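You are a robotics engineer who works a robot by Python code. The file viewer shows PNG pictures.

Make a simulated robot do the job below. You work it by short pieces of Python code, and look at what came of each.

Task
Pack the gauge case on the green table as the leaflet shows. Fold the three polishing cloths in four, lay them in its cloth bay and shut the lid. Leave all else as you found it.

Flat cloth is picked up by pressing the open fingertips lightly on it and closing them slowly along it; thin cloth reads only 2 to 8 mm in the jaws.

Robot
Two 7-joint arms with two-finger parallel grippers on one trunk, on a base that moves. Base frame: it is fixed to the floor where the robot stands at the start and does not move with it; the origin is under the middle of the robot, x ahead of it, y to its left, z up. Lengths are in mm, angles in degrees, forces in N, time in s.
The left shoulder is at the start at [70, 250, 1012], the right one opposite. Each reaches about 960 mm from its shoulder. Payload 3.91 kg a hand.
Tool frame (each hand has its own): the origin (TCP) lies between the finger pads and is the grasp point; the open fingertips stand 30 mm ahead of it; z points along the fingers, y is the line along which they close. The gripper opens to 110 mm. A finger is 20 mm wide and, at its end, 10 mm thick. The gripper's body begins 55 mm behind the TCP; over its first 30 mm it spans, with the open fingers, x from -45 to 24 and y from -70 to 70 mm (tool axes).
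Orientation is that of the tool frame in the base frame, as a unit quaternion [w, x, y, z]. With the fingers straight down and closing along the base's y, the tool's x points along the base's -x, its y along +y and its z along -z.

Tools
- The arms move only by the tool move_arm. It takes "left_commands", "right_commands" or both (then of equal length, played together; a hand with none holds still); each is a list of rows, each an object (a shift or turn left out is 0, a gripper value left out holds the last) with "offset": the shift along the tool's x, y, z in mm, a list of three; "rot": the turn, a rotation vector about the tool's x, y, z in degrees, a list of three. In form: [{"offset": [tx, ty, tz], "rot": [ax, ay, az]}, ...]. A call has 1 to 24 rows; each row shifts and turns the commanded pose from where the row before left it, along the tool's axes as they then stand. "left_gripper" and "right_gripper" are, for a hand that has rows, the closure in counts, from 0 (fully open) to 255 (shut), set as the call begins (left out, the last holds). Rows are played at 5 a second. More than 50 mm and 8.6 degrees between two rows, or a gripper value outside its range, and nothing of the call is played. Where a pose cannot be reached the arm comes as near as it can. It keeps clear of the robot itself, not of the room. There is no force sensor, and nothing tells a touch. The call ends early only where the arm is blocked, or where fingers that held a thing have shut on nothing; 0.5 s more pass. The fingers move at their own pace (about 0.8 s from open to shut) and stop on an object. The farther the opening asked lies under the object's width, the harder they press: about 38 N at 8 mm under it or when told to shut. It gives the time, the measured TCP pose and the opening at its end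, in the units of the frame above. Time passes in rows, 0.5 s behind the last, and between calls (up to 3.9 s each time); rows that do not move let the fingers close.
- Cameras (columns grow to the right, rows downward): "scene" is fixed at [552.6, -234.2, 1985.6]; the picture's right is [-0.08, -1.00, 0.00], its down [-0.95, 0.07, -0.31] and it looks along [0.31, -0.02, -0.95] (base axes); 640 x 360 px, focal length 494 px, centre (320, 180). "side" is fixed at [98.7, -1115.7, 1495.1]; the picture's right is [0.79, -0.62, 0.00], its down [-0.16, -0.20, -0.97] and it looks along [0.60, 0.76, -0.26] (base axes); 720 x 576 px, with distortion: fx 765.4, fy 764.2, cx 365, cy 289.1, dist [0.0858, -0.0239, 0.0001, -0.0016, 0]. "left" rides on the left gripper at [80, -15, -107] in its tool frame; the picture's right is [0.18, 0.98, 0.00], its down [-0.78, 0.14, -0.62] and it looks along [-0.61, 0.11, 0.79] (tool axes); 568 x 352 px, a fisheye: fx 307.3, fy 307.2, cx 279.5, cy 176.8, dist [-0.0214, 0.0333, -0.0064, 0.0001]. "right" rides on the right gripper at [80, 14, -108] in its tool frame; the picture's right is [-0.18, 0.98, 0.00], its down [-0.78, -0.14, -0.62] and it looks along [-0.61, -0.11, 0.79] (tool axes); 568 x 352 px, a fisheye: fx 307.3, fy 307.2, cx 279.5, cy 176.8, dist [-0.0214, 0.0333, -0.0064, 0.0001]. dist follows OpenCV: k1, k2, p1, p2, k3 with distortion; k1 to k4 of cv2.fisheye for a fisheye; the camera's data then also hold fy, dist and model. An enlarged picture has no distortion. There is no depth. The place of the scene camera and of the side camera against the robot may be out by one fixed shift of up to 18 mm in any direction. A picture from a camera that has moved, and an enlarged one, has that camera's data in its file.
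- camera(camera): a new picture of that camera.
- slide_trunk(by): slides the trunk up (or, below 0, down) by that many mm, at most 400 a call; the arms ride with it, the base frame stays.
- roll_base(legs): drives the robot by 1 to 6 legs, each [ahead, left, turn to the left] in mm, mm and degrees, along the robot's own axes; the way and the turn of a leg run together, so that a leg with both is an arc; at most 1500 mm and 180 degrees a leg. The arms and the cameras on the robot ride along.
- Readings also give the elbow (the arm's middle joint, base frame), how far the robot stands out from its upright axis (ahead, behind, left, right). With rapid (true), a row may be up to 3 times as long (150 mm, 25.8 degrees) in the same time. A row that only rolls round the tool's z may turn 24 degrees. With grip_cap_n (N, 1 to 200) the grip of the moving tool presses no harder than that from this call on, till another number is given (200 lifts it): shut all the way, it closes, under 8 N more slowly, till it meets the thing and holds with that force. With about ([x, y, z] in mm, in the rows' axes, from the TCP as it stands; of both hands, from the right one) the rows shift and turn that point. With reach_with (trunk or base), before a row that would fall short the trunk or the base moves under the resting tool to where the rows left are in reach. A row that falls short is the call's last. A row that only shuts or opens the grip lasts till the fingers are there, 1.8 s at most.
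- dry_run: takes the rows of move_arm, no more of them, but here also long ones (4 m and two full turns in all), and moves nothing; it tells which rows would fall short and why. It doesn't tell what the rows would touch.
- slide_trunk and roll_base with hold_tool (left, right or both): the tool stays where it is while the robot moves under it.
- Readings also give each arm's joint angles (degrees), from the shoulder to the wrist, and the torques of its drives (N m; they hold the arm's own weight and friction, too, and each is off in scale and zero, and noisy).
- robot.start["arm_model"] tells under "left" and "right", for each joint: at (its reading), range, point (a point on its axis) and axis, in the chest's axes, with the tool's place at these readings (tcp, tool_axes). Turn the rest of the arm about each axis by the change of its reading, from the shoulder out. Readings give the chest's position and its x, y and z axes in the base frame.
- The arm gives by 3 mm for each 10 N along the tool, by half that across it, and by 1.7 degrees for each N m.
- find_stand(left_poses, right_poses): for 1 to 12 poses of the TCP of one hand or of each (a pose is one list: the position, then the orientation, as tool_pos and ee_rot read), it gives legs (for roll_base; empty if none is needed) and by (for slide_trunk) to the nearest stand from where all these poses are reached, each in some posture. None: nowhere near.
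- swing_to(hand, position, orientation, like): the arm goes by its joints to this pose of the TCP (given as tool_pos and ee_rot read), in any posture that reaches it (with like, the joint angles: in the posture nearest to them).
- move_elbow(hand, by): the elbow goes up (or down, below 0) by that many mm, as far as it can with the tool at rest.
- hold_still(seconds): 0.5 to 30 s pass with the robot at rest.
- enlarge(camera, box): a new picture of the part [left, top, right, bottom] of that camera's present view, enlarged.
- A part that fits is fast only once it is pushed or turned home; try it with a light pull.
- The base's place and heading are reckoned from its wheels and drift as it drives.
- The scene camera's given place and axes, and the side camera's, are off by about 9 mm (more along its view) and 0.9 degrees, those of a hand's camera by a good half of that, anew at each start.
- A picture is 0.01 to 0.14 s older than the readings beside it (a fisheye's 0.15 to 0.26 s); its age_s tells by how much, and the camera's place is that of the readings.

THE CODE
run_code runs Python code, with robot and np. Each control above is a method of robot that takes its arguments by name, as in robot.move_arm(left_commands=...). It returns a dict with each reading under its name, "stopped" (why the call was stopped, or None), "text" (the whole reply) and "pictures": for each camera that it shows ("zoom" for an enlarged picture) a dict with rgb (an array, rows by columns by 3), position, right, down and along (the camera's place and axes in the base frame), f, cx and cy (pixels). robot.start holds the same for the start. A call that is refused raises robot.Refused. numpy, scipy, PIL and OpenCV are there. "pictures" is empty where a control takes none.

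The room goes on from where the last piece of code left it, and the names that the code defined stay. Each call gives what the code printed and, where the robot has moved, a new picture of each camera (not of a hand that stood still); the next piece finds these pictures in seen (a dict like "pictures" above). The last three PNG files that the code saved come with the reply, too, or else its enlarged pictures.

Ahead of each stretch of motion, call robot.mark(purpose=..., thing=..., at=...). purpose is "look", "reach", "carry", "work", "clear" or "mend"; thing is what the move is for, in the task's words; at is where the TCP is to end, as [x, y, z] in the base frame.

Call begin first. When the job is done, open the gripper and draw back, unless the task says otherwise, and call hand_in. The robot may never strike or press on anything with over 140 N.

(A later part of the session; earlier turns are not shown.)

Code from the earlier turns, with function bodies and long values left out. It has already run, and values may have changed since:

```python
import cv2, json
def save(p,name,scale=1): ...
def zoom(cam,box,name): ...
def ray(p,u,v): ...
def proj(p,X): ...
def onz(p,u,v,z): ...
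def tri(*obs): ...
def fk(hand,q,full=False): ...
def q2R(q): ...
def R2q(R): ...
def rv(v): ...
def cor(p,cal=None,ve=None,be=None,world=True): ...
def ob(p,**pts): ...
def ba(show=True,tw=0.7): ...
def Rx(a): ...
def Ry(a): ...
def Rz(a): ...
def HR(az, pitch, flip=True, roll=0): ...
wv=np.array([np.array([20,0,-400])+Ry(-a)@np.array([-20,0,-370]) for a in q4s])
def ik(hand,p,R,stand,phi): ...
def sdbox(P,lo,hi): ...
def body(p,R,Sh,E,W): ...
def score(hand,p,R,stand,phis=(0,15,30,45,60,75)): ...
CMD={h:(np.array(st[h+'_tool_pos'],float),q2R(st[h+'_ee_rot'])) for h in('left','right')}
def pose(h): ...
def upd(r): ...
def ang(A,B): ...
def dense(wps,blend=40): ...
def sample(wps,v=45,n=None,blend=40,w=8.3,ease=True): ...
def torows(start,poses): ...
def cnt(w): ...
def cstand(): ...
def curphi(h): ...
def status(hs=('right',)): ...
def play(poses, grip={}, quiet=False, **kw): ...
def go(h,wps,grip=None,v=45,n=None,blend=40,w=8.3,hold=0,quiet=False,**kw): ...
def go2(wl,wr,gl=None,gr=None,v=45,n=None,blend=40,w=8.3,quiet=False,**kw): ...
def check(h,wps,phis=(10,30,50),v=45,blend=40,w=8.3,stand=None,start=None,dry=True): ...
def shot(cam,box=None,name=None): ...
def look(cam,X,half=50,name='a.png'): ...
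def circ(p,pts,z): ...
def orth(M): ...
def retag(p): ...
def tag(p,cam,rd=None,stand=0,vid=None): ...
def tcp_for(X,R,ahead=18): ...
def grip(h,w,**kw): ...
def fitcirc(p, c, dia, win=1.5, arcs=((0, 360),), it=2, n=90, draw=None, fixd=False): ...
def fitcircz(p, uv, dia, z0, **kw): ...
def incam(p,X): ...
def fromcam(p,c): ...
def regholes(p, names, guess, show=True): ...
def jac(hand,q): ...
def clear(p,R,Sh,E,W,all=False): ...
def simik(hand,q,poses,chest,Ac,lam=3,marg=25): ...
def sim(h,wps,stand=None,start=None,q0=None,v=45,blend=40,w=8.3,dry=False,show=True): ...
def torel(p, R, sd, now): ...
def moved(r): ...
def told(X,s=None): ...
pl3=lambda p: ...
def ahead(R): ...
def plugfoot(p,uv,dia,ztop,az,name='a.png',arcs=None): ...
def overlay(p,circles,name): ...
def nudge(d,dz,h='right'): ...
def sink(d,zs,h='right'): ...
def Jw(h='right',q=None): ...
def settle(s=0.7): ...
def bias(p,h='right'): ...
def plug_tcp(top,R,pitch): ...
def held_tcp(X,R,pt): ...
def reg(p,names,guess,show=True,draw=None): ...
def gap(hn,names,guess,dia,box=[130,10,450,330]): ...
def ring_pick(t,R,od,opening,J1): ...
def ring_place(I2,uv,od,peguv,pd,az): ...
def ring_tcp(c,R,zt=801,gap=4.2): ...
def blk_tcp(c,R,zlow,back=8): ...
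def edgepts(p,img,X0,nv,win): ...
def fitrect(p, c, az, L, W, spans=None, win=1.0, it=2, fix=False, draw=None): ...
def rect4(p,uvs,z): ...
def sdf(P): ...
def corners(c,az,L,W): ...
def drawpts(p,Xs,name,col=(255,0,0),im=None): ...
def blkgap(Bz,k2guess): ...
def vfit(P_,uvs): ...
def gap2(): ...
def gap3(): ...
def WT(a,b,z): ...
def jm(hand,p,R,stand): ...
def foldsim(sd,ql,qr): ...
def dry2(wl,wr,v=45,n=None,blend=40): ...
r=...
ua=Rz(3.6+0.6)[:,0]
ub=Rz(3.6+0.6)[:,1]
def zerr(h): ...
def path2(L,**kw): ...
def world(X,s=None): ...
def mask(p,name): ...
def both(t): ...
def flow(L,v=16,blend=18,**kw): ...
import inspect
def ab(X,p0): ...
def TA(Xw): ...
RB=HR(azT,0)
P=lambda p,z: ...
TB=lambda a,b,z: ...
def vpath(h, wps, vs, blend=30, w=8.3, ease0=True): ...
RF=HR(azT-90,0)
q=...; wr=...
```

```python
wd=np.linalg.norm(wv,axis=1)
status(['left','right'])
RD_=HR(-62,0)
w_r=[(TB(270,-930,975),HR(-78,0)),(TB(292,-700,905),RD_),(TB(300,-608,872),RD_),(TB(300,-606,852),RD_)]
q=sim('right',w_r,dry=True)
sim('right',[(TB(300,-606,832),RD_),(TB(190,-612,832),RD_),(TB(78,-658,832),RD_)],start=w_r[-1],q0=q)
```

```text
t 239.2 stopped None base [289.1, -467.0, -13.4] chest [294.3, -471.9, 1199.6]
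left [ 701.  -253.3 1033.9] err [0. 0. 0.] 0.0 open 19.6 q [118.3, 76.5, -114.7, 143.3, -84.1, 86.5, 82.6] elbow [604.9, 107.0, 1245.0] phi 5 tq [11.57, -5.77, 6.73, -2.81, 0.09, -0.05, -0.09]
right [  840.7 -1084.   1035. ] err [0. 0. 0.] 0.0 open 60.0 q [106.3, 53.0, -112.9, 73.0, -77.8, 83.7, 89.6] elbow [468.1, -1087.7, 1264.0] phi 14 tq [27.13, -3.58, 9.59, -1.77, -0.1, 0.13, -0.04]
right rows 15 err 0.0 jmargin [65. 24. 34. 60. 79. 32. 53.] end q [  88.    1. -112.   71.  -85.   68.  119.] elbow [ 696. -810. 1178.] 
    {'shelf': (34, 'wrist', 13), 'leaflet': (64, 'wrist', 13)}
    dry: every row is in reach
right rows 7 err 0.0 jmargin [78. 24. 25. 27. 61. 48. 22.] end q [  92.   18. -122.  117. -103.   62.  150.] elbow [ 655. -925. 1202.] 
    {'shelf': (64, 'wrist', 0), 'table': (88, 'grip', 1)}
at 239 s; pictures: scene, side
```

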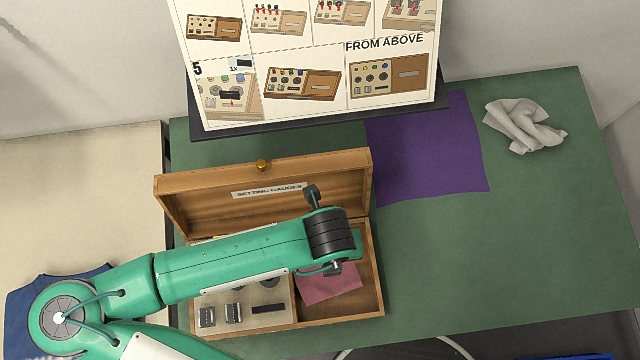

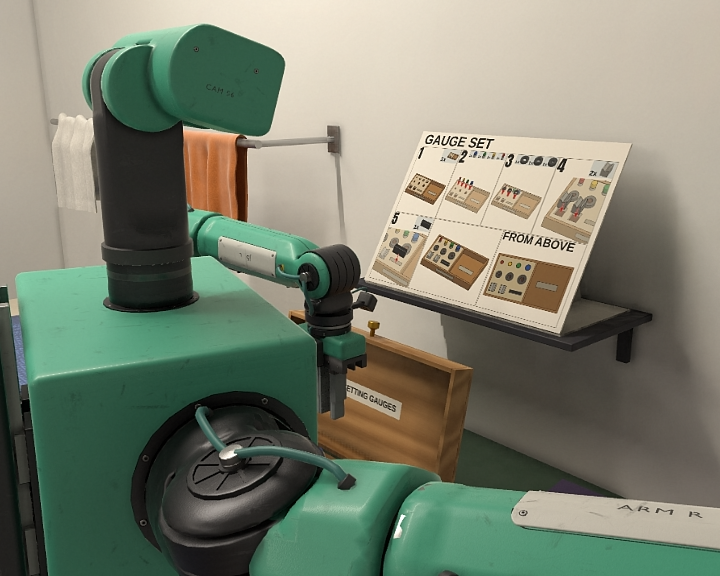

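```python
w_r=[(TB(270,-930,975),HR(-78,0)),(TB(292,-700,905),RD_),(TB(303,-610,868),RD_),(TB(304,-606,846),RD_)]
go('right',w_r,grip=44)
settle(0.5); b0=zerr('right'); print('free',b0)
pr_=shot('right'); save(pr_,'a.png',2)
```

```text
t 243.2 stopped None base [289.1, -467.0, -13.4] chest [294.7, -469.8, 1196.5]
right [ 906.6 -534.6  846.2] err [ 0.4 -0.9  0.2] 0.28 open 44.1 q [88.1, 0.5, -112.8, 70.6, -84.5, 67.7, 118.1] elbow [692.0, -808.0, 1176.0] phi 18 tq [31.06, 0.13, 8.17, -0.84, -0.16, 0.08, -0.04]
free 0.4170376301943861
at 244 s; pictures: scene, right, side, a.png
```

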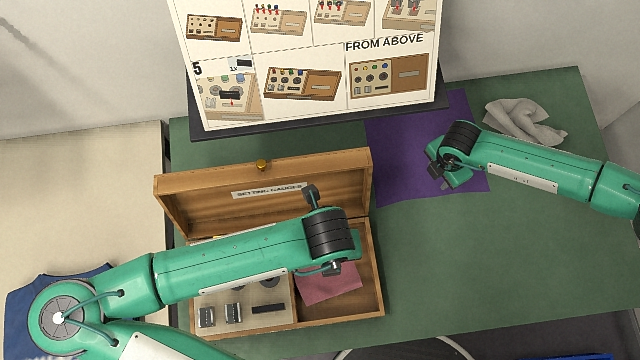

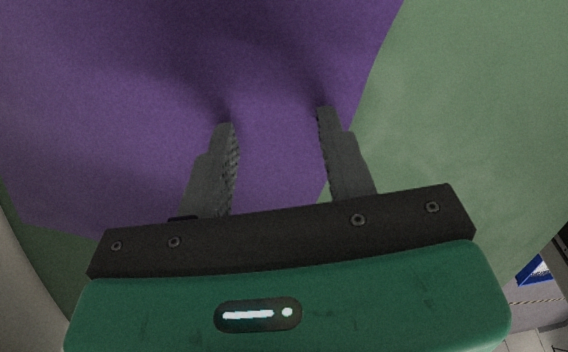

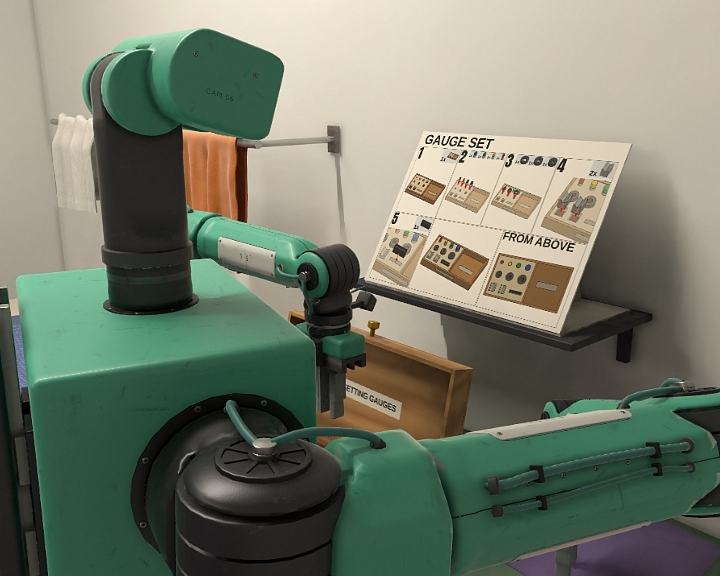

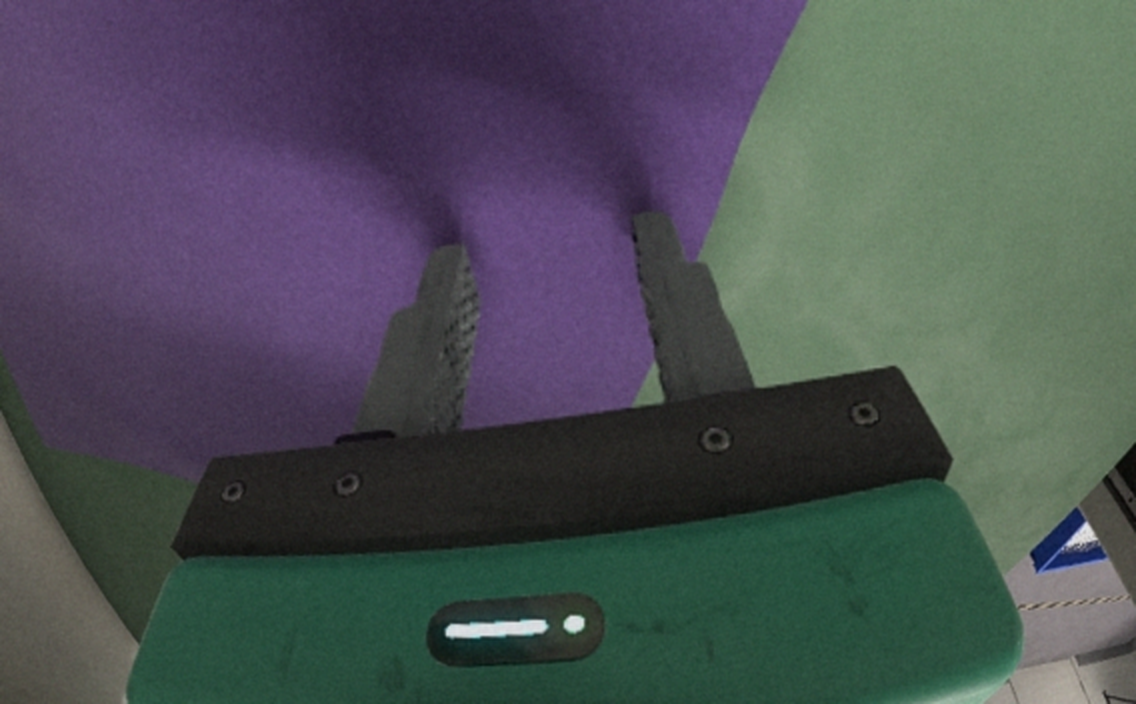

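```python
def touch(h,z0,b0,want=1.6,zmin=None,R=None):
    # go down to z0 in easing steps, then on in small steps till the arm gives by `want`
    p,R_=CMD[h]; R=R_ if R is None else R; zc=p[2]; zs=[]
    while zc-z0>4.5: zc-=min(12,(zc-z0)*0.55); zs.append(zc)
    play({h:[(P(p,z),R) for z in zs+[z0]]},quiet=True); z=z0
    for i in range(5):
        e=zerr(h)-b0; print(h,'z',z,'give',round(e,2))
        if e>=want-0.45: break
        z-= (want-e) if e>0.55 else 2.0
        if zmin and z<zmin: break
        play({h:[(P(p,z),R)]},quiet=True)
    return z+e
zc=touch('right',833,b0,want=2.0,zmin=825); print('contact',zc); status()
```

```text
right z 833 give 2.21
contact 835.2076835309969
t 244.6 stopped None base [289.1, -467.0, -13.4] chest [294.1, -469.6, 1196.7]
right [ 907.  -534.4  835.4] err [ 0.8 -0.7  2.4] 0.28 open 44.1 q [87.1, 0.1, -113.1, 69.5, -84.9, 67.1, 117.7] elbow [692.1, -806.0, 1169.0] phi 18 tq [28.03, 0.11, 7.47, -1.26, -0.1, 0.0, -0.08]
at 245 s; pictures: scene, right, side
```

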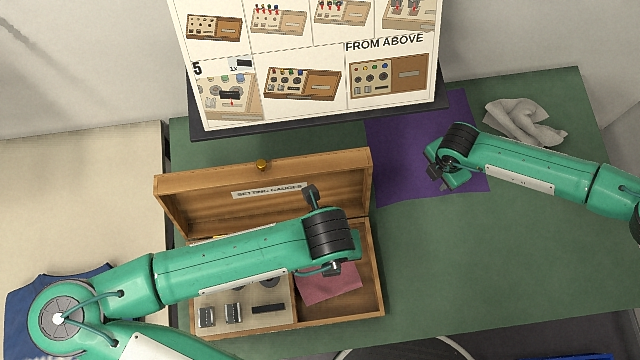

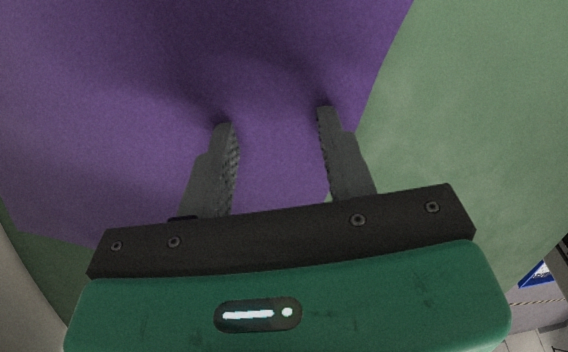

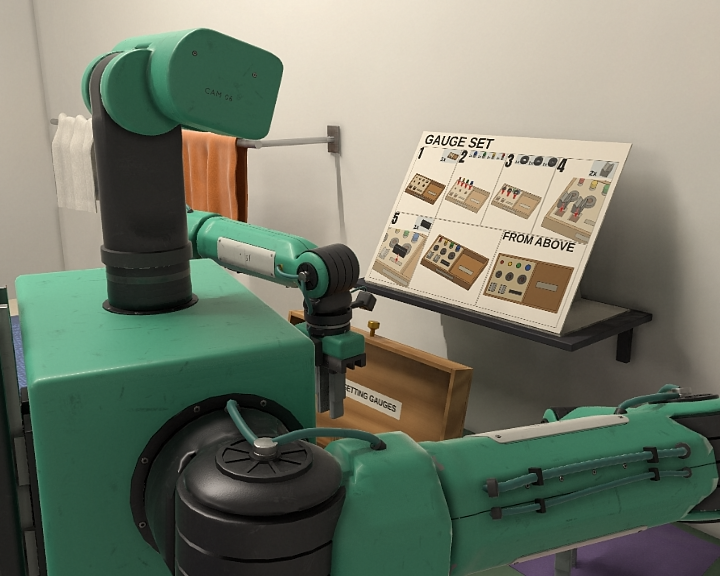

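```python
robot.mark(purpose='work',thing='purple polishing cloth',at=[float(x) for x in TB(82,-656,833)])
zt=CMD['right'][0][2]
ps=vpath('right',[(P(TB(280,-607,0),zt),RD_),(P(TB(190,-613,0),zt),RD_)],[9,18,18])
play({'right':ps}); print(zerr('right'))
zs=shot('scene',[350,60,620,300],'a.png')
```

```text
t 246.4 stopped None base [289.1, -467.0, -13.4] chest [294.0, -469.9, 1196.6]
right [ 793.9 -549.7  834.4] err [ 0.9 -0.6  1.4] 0.48 open 43.9 q [90.5, 8.4, -116.5, 95.3, -92.7, 63.6, 136.2] elbow [678.0, -862.2, 1190.9] phi 20 tq [25.6, 0.66, 7.53, -0.07, 0.04, 0.1, -0.07]
1.770128212957161
at 246 s; pictures: scene, right, side, a.png
```

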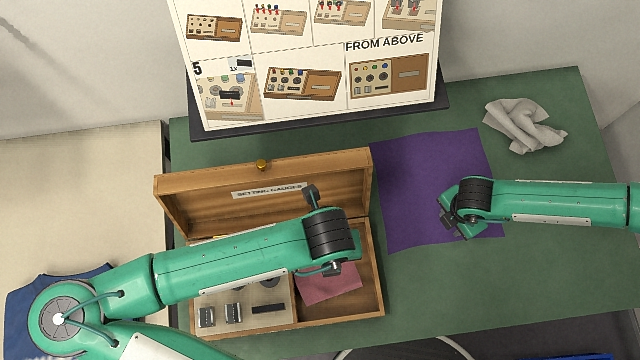

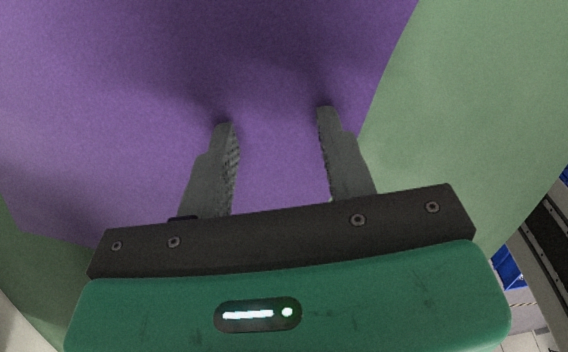

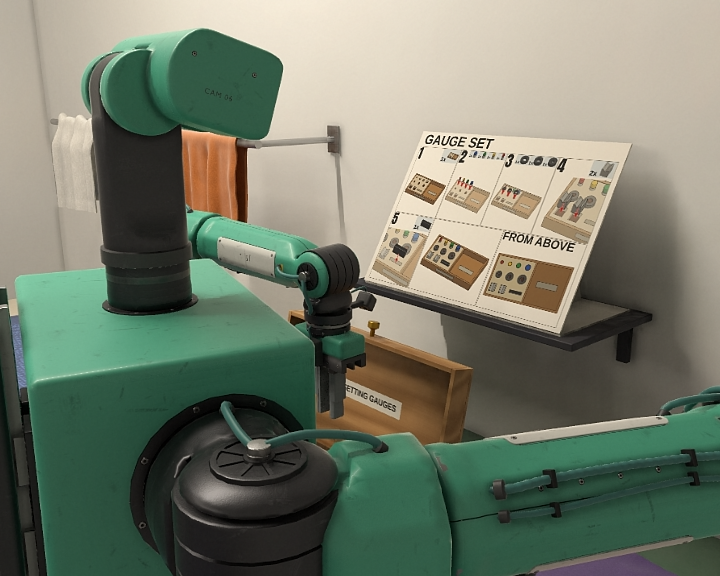

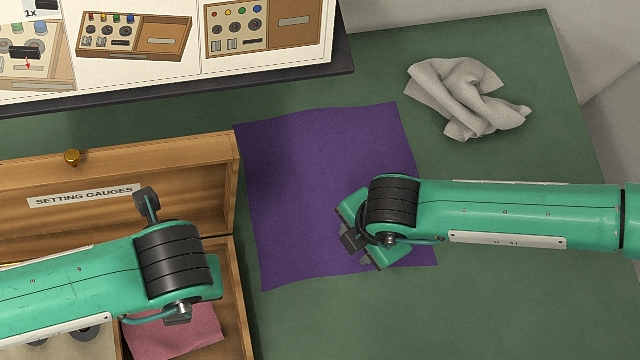

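```python
zt-=0.5
ps=vpath('right',[(P(TB(165,-622,0),zt),RD_),(P(TB(100,-660,0),zt-0.3),RD_),(P(TB(82,-670,0),zt-0.3),RD_)],[12,19,19,9])
play({'right':ps}); print(zerr('right'))
zs=shot('scene',[350,100,620,330],'a.png')
```

```text
t 248.4 stopped None base [289.1, -467.0, -13.4] chest [293.9, -470.1, 1202.6]
right [ 689.8 -613.8  834.1] err [0.3 0.  1.9] 0.36 open 43.9 q [92.6, 19.4, -122.5, 116.5, -103.5, 60.9, 148.7] elbow [645.1, -933.0, 1210.1] phi 21 tq [23.56, 1.23, 6.14, 1.92, 0.02, 0.2, -0.13]
1.9580053083769826
at 248 s; pictures: scene, right, side, a.png
```

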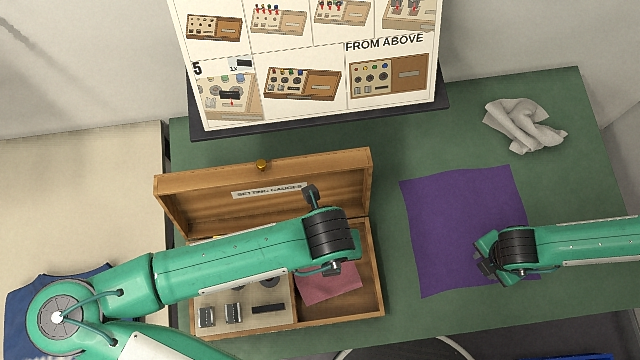

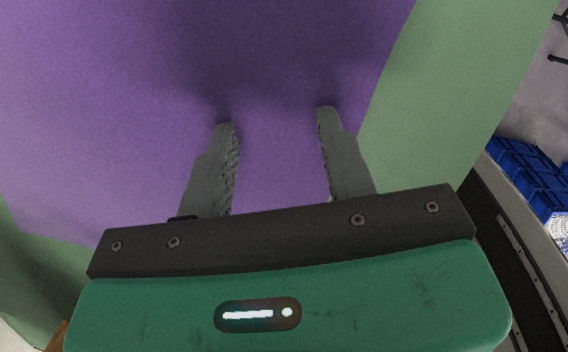

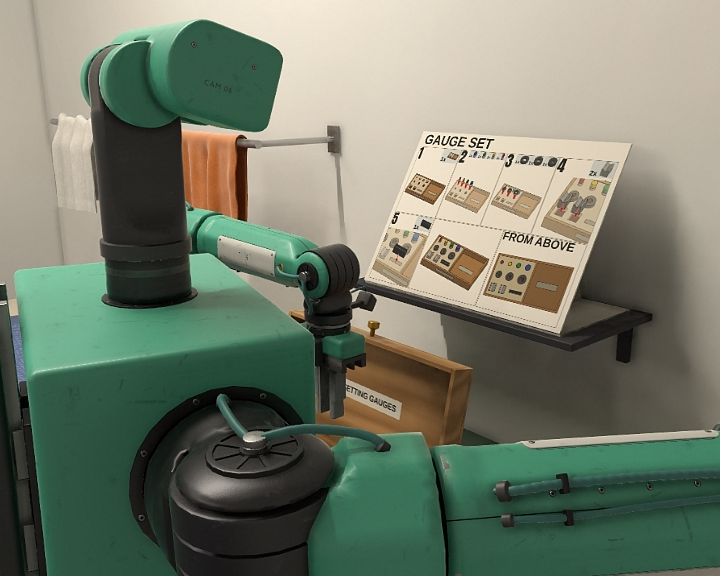

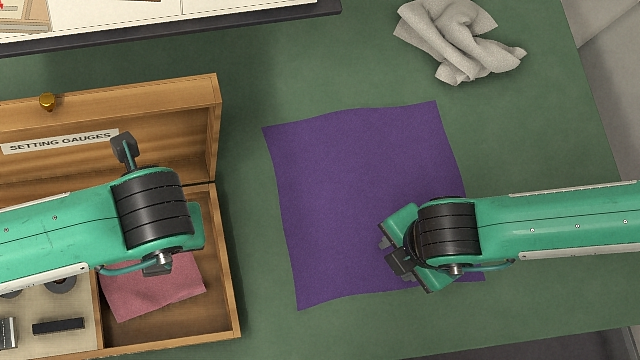

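```python
cs=cor(zs); C_={}
for k,(u,v) in {'FL':(297,310),'FR':(484,280),'BR':(435,101),'BL':(262,128)}.items():
    X=onz(cs,u,v,802); C_[k]=told(X); print(k,told(X).round(1),TA(X))
m=mask(zs,'purple'); 
cn=max(cv2.findContours(m.astype(np.uint8),cv2.RETR_EXTERNAL,cv2.CHAIN_APPROX_NONE)[0],key=len)[:,0,:]
E=np.array([TA(onz(cs,u,v,802)) for u,v in cn])
for a in (60,100,140,170,200,240,280): 
    s=E[abs(E[:,0]-a)<3]; print(a,s[:,1].max(),s[:,1].min())
for b in (-540,-600,-655,-710,-770):
    s=E[abs(E[:,1]-b)<3]; print(b,s[:,0].min(),s[:,0].max())
```

```text
FL [ 622.9 -459.9  802. ] [  26.9 -511.6]
FR [ 649.1 -738.6  802. ] [  32.5 -791.5]
BR [ 930.  -716.7  802. ] [ 314.4 -790.2]
BL [ 902.4 -439.4  802. ] [ 307.1 -511.7]
60 -514.8 -664.1
100 -516.0 -670.8
140 -515.5 -669.1
170 -515.0 -797.6
200 -517.9 -797.0
240 -518.2 -793.6
280 -514.6 -790.8
-540 31.6 309.8
-600 39.2 315.0
-655 36.6 319.6
-710 160.1 313.8
-770 162.1 314.1
at 248 s; pictures: none, as the robot has not moved
```

```python
pL=TB(171,-540,0); pR=TB(175,-773,0)
w_l=[(TB(135,-420,985),HR(-35,0)),(P(TB(168,-535,0),895),RF),(P(pL,846),RF)]
w_r=[(P(TB(88,-678,0),868),RD_),(P(TB(170,-768,0),872),RF),(P(pR,848),RF)]
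sim('left',w_l); sim('right',w_r); t=dry2(w_l,w_r)
```

```text
left rows 13 err 0.0 jmargin [54. 52. 28.  1. 63. 31. 92.] end q [  92.   29. -119.  114. -101.   64.   15.] elbow [ 810. -150. 1204.] 
    {'lid': (36, 'fore', 12), 'knob': (60, 'fore', 12), 'shelf': (71, 'upper', 12), 'leaflet': (79, 'upper', 12), 'case': (84, 'grip', 12)}
right rows 5 err 0.0 jmargin [74. 44. 26. 27. 64. 53. 25.] end q [  94.   28. -121.  103.  -93.   61.  146.] elbow [ 614. -982. 1218.] 
    {}
dry2 13 every row is in reach
at 248 s; pictures: scene, side
```

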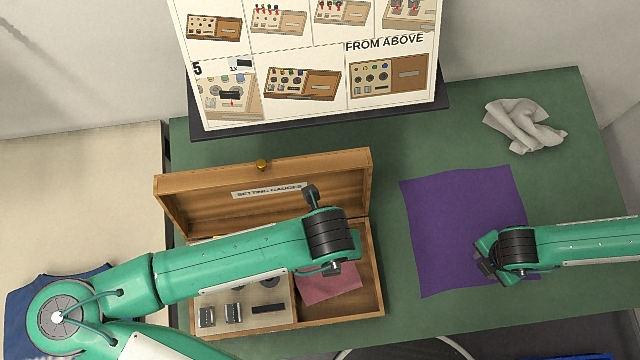

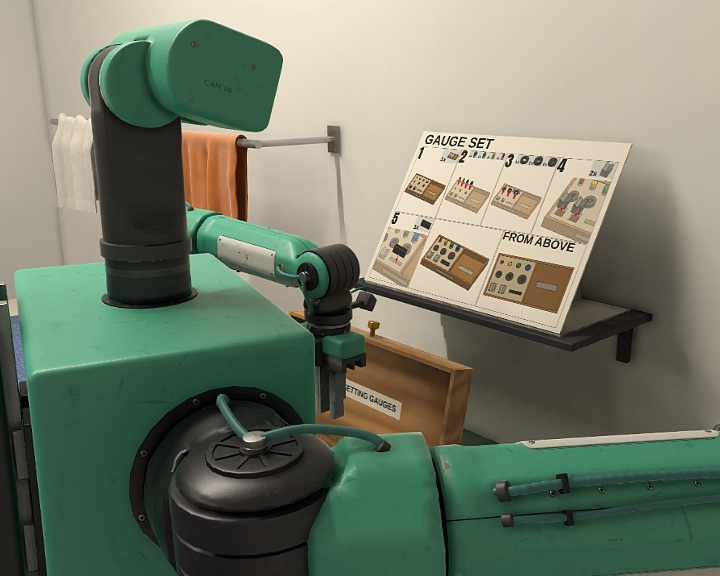

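```python
robot.mark(purpose='reach',thing='purple polishing cloth',at=[float(x) for x in P(pL,830)])
go2(w_l,w_r,gl=49,gr=49,blend=30)
settle(0.5); bl=zerr('left'); br=zerr('right'); print(bl,br)
pl_=shot('left'); pr_=shot('right'); save(pl_,'a.png',2); save(pr_,'b.png',2); zs=shot('scene',[250,195,410,335],'c.png')
```

```text
t 252.1 stopped None base [289.1, -467.0, -13.4] chest [295.0, -471.6, 1196.2]
left [ 769.3 -476.1  846.5] err [0.6 1.5 0.5] 0.28 open 49.6 q [92.7, 30.2, -119.0, 115.3, -100.6, 64.0, 14.8] elbow [805.1, -145.1, 1204.0] phi 19 tq [23.25, 0.77, 7.99, -0.28, -0.09, -0.08, -0.16]
right [ 790.3 -710.4  848. ] err [ 0.5 -0.7  0. ] 0.16 open 48.8 q [95.3, 28.1, -121.0, 103.2, -92.5, 61.0, 146.9] elbow [610.0, -982.8, 1218.9] phi 23 tq [26.68, 0.19, 8.76, -0.45, -0.21, 0.07, 0.02]
0.3761799792023339 0.274947601632789
at 253 s; pictures: scene, right, left, side, a.png, b.png, c.png
```

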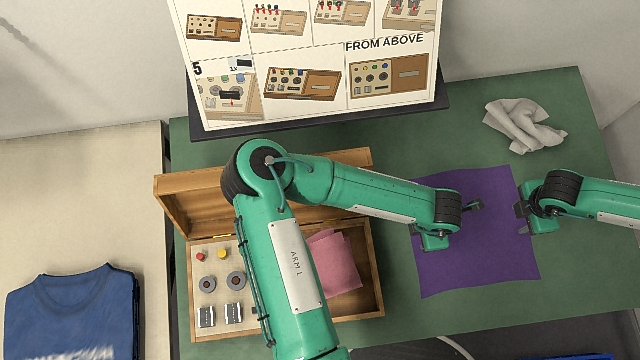

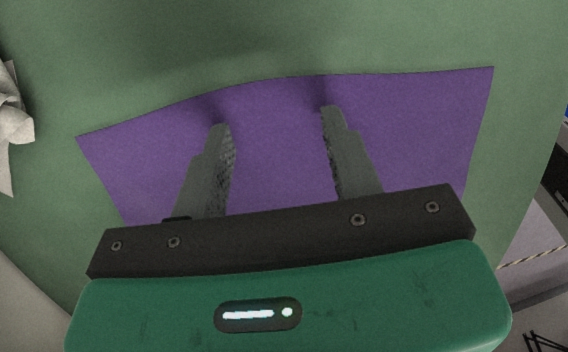

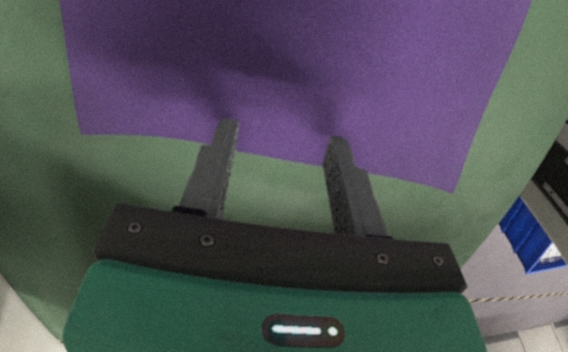

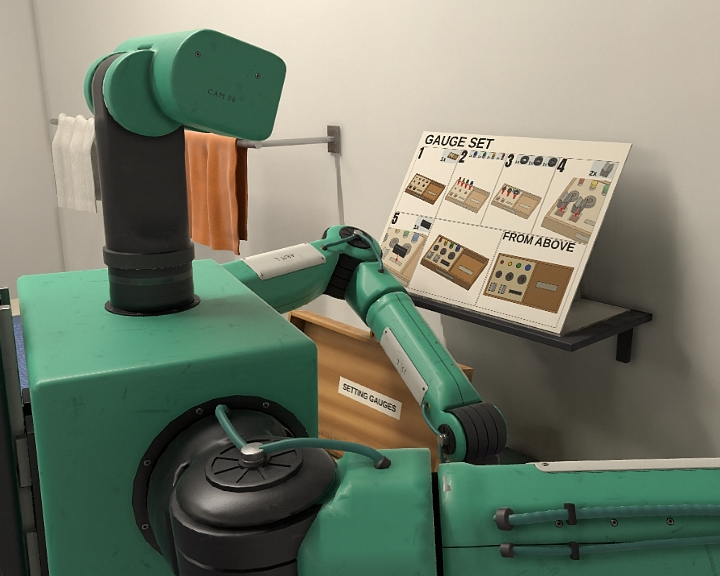

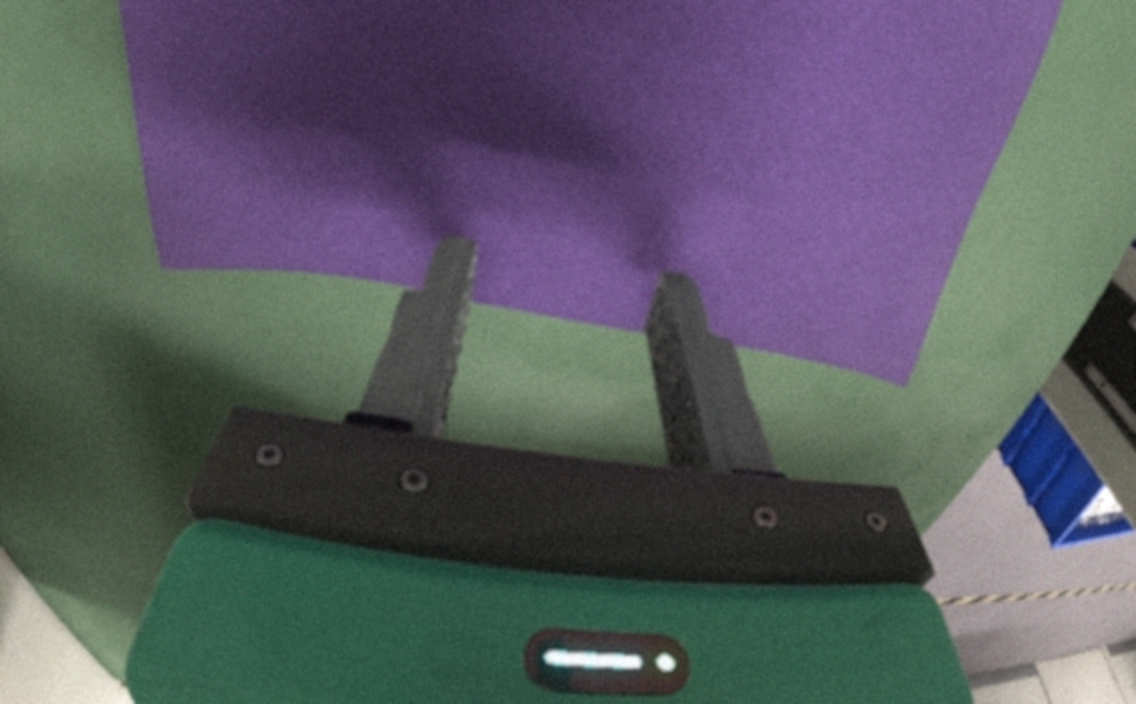

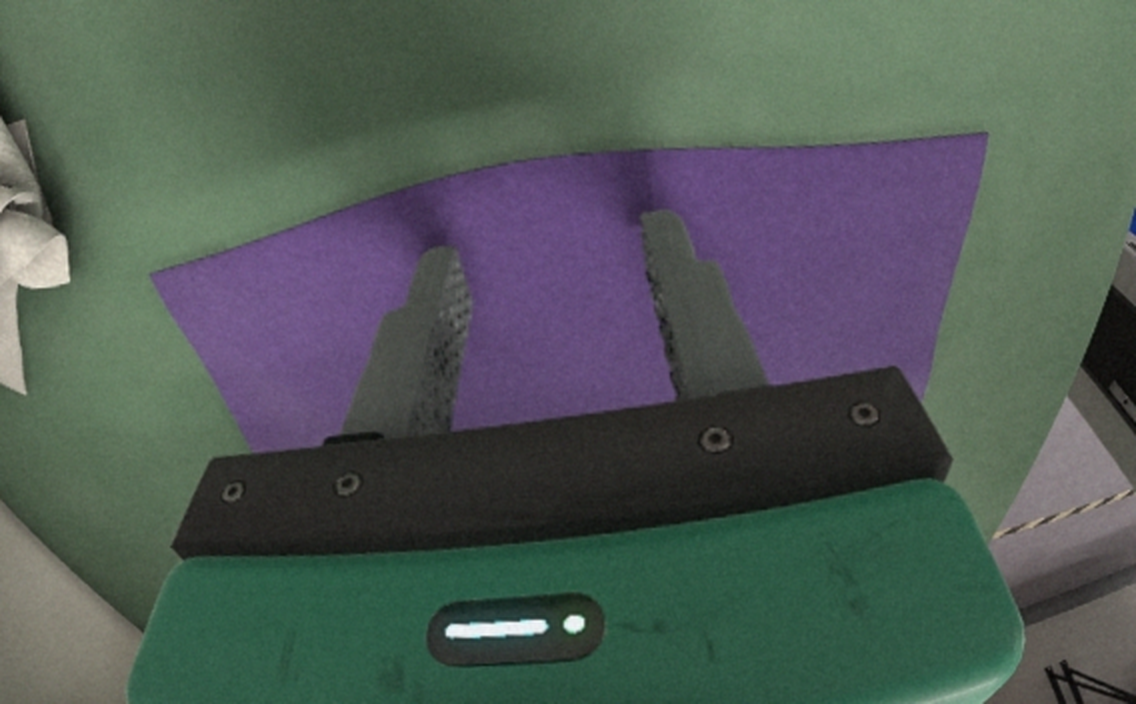

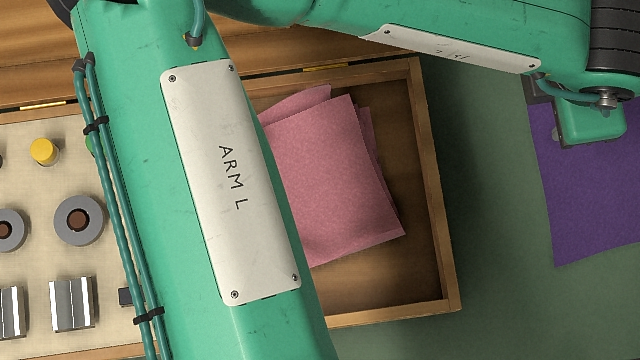

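```python
for nm,pic,p0,z,L in [('L',pl_,pL,798.5,[(161,267),(906,386),(560,317)]),('R',pr_,pR,802.3,[(150,273),(988,132),(560,157)])]:
    X=[onz(pl3(pic),u/2,v/2,z) for u,v in L]; print(nm,[ab(x,p0) for x in X],np.linalg.norm(X[0]-X[1]).round(1),'mid',ab((X[0]+X[1])/2,p0))
```

```text
L [array([138.5,  25.9]), array([-142.5,   28.7]), array([-3.2, 23.4])] 281.0 mid [-2.  27.3]
R [array([142.2, -19.4]), array([-139.9,  -20.3]), array([ -5.2, -25. ])] 282.2 mid [  1.2 -19.8]
at 253 s; pictures: none, as the robot has not moved
```

```python
pL=pL+0.5*ua; pR=pR+1.5*ua
def touch2(zl,zr,bl,br,want=1.7):
    z={'left':zl,'right':zr}; b={'left':bl,'right':br}; pp={'left':pL,'right':pR}
    fr=[0.5,0.8,0.94,1]
    play({h:[(P(pp[h],CMD[h][0][2]+f*(z[h]-CMD[h][0][2])),CMD[h][1]) for f in fr] for h in z},quiet=True)
    for i in range(4):
        e={h:zerr(h)-b[h] for h in z}; print({h:(z[h],round(e[h],2)) for h in z})
        need=[h for h in z if e[h]<want-0.5]
        if not need: break
        for h in need: z[h]-=(want-e[h]) if e[h]>0.55 else 2.0
        play({h:[(P(pp[h],z[h]),CMD[h][1])] for h in need},quiet=True)
    return z['left']+e['left'],z['right']+e['right']
zL,zR=touch2(829,832.7,bl,br); print(zL,zR)
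```

```text
{'left': (829, np.float64(-0.29)), 'right': (832.7, np.float64(2.15))}
{'left': (827.0, np.float64(1.39)), 'right': (832.7, np.float64(2.15))}
828.3943798697996 834.8473165808858
at 254 s; pictures: scene, right, left, side
```

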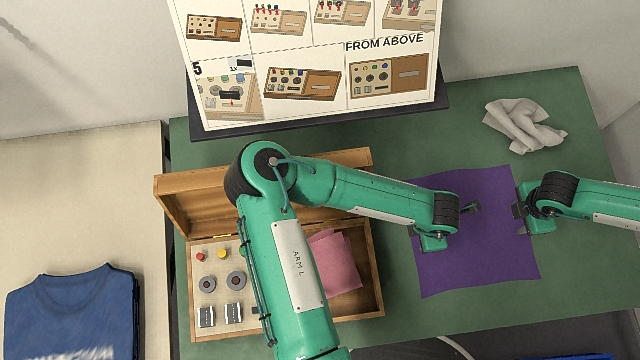

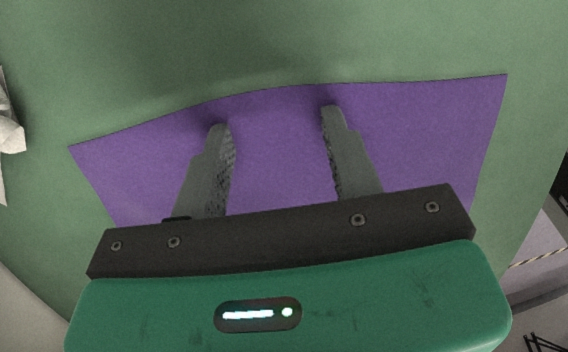

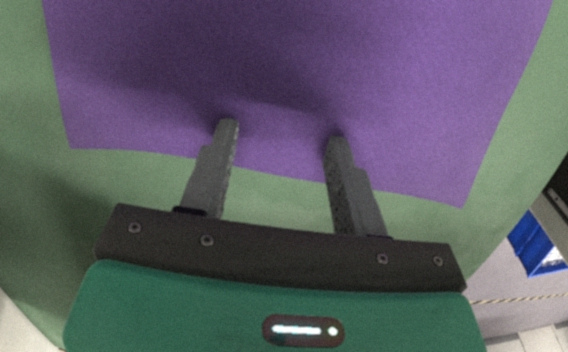

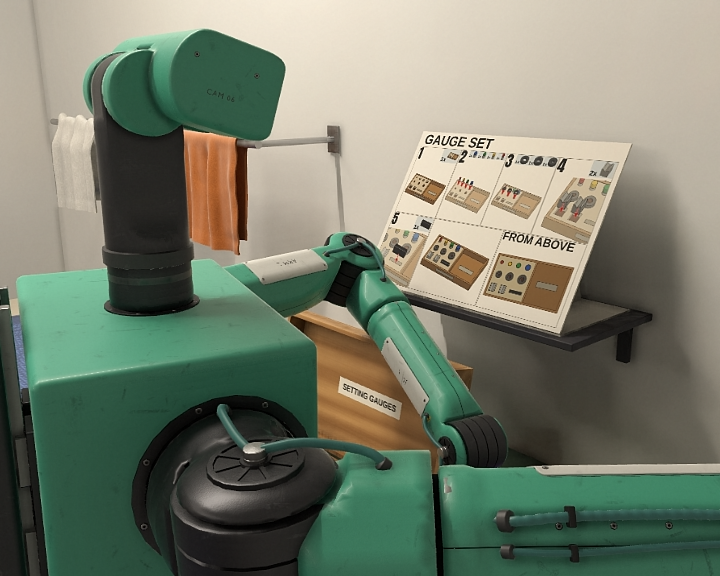

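```python
robot.mark(purpose='work',thing='purple polishing cloth',at=[float(x) for x in CMD['left'][0]])
play({h:[CMD[h]] for h in('left','right')},{'left':0,'right':0},grip_cap_n=7.5)
pl_=shot('left'); pr_=shot('right'); save(pl_,'a.png',2); save(pr_,'b.png',2); zs=shot('scene',[380,150,600,310],'c.png')
```

```text
t 257.9 stopped None base [289.1, -467.0, -13.4] chest [294.2, -471.5, 1196.0]
left [ 770.  -476.5  828.8] err [0.8 1.1 1.8] 0.37 open 2.9 q [90.8, 29.5, -119.6, 113.7, -102.3, 63.5, 14.9] elbow [805.9, -149.9, 1192.0] phi 19 tq [21.48, 0.87, 7.01, -0.07, 0.12, -0.17, -0.08]
right [ 791.7 -710.4  834.9] err [ 0.4 -0.8  2.2] 0.37 open 2.7 q [93.8, 27.7, -121.2, 102.0, -93.4, 60.2, 146.6] elbow [612.2, -979.9, 1210.1] phi 23 tq [24.3, 1.2, 7.28, -0.22, -0.11, -0.1, 0.0]
at 258 s; pictures: scene, right, left, side, a.png, b.png, c.png
```

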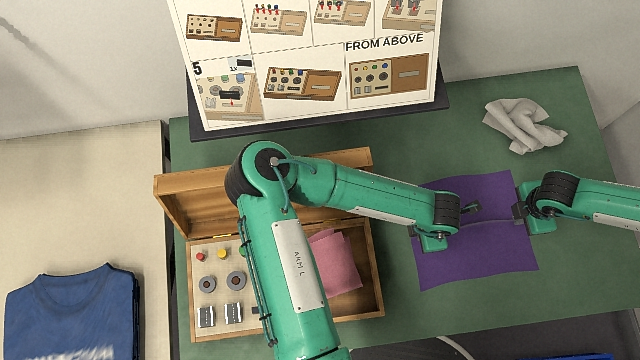

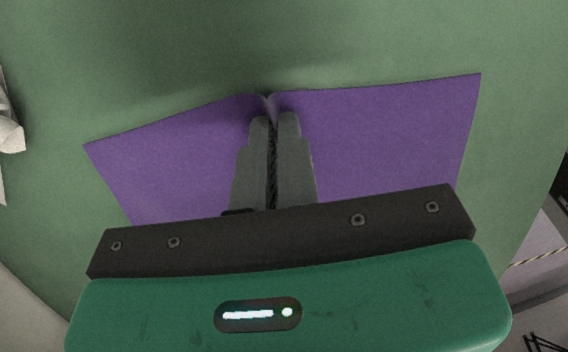

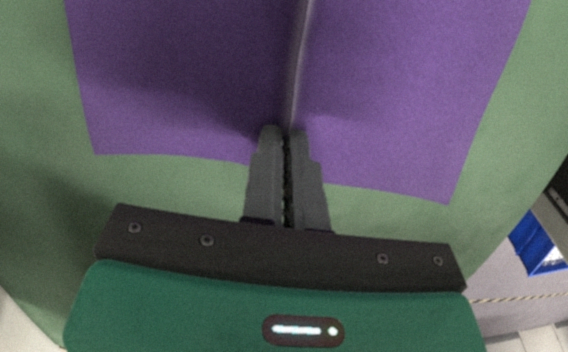

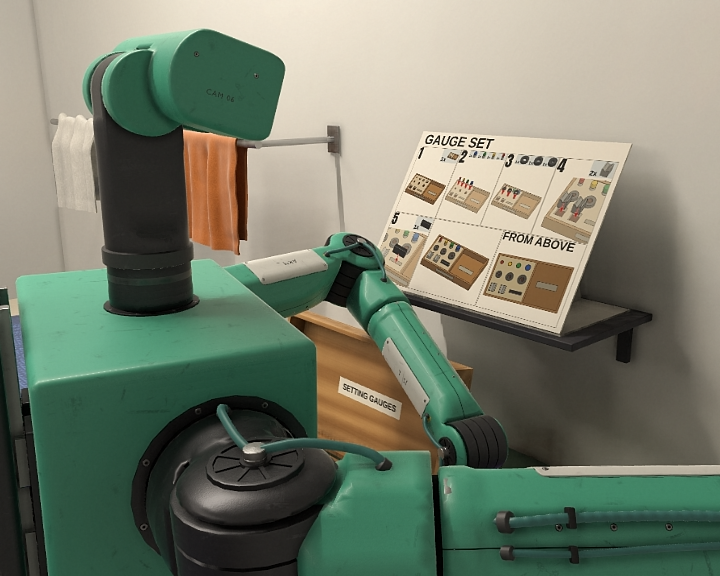

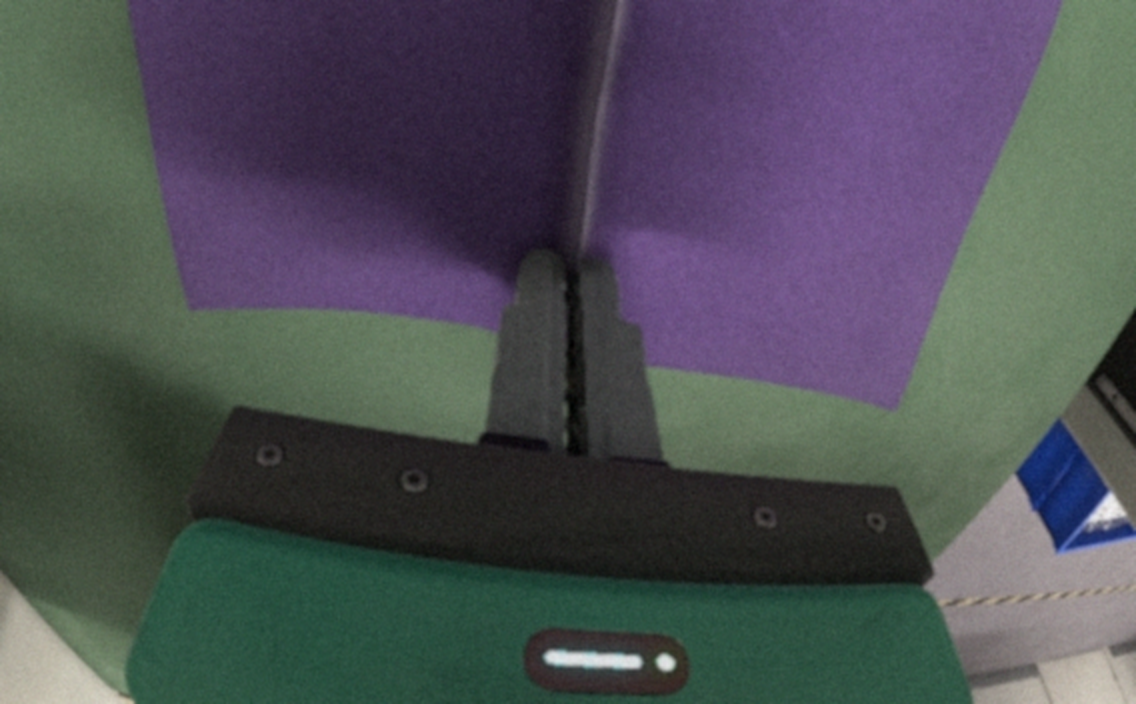

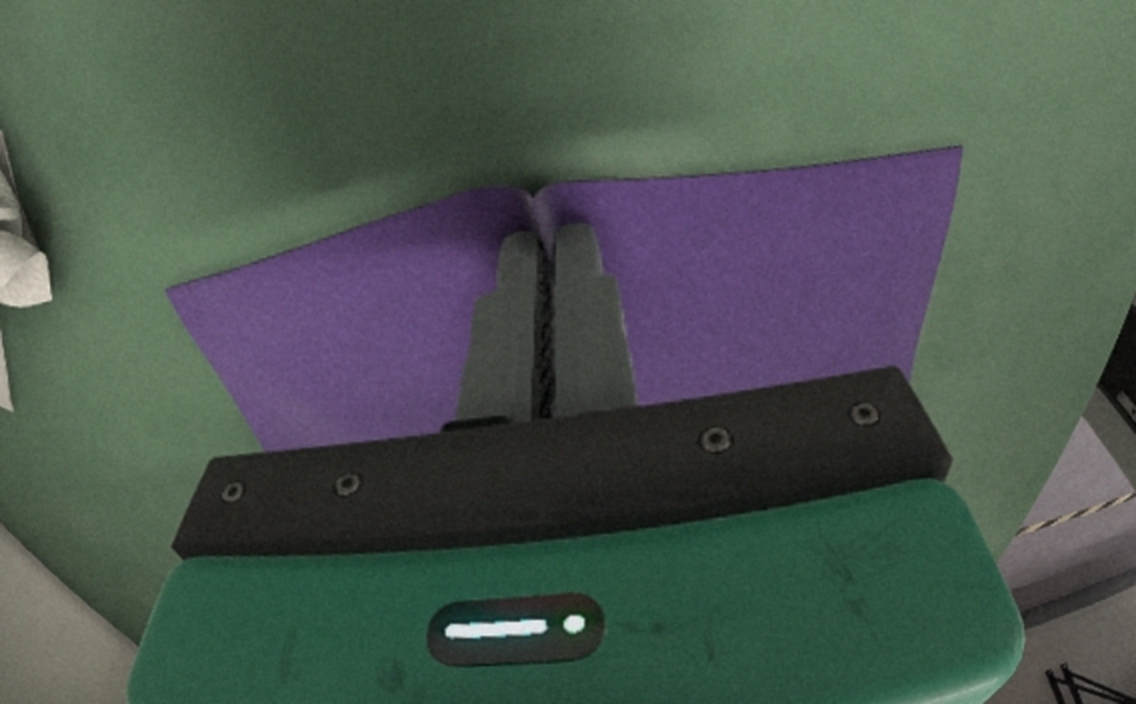

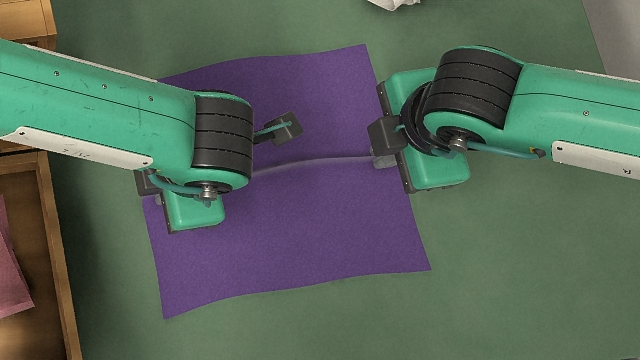

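```python
for nm,pic,p0,z,L in [('L',pl_,pL,797.5,[(190,309),(895,409)]),('R',pr_,pR,802.5,[(166,290),(962,146)])]:
    X=[onz(pl3(pic),u/2,v/2,z) for u,v in L]; print(nm,[ab(x,p0) for x in X])
def both(t):
    (aL,bL,hL),(aR,bR,hR)=t
    return (np.r_[(pL+aL*ua+bL*ub)[:2],zL+hL],RF),(np.r_[(pR+aR*ua+bR*ub)[:2],zR+hR],RF)
L=[(0,0,0),(3,-4,40),(10,-14,100),(14,-22,138),(-14,-30,118),(-50,-34,92),(-88,-36,52),(-116,-37,22),(-135,-37,10)]
w=[both((t,t)) for t in L]
sim('left',[x[0] for x in w],blend=15); sim('right',[x[1] for x in w],blend=15)
```

```text
L [array([118. ,  29.8]), array([-127.3,   27.9])]
R [array([126.6, -16.6]), array([-120.2,  -21.4])]
left rows 9 err 0.0 jmargin [ 69.  39.  28.  19.  55.  44. 132.] end q [  89.   16. -119.  125. -109.   67.   40.] elbow [ 820. -240. 1180.] 
    {'lid': (36, 'fore', 0), 'shelf': (55, 'upper', 8), 'knob': (60, 'fore', 0), 'leaflet': (66, 'upper', 8)}
right rows 9 err 0.0 jmargin [65. 52. 24. 19. 57. 45. 16.] end q [  92.   45. -122.  125. -107.   65.  156.] elbow [  529. -1062.  1199.] 
    {}
at 258 s; pictures: none, as the robot has not moved
```

```python
robot.mark(purpose='work',thing='purple polishing cloth',at=[float(x) for x in both(((14,-22,138),)*2)[0][0]])
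L=[(0,0,-1.4),(0,0,2),(1,-1,14),(3,-4,34),(5,-8,58),(8,-12,82),(10,-16,104),(12,-19,122),(13,-21,133),(14,-22,138)]
w=[both((t,t)) for t in L]
play({'left':[x[0] for x in w],'right':[x[1] for x in w]},{'left':0,'right':0},grip_cap_n=30)
pl_=shot('left'); pr_=shot('right'); save(pl_,'a.png',2); save(pr_,'b.png',2); zs=shot('scene',[380,150,600,310],'c.png')
```

```text
t 260.3 stopped None base [289.1, -467.0, -13.4] chest [295.0, -472.0, 1201.5]
left [ 785.6 -497.3  967. ] err [0.8 1.2 0.6] 0.24 open 2.3 q [102.4, 30.6, -111.0, 115.6, -86.8, 72.0, 10.5] elbow [797.9, -142.0, 1271.0] phi 18 tq [22.91, -0.13, 8.17, -2.51, 0.07, 0.1, -0.01]
right [ 807.4 -731.6  972.9] err [ 0.5 -1.1  0.1] 0.37 open 2.3 q [105.1, 32.7, -115.0, 104.6, -81.8, 70.6, 140.0] elbow [581.0, -1004.0, 1284.2] phi 21 tq [26.4, -0.24, 8.91, -1.33, -0.24, 0.05, 0.0]
at 261 s; pictures: scene, right, left, side, a.png, b.png, c.png
```

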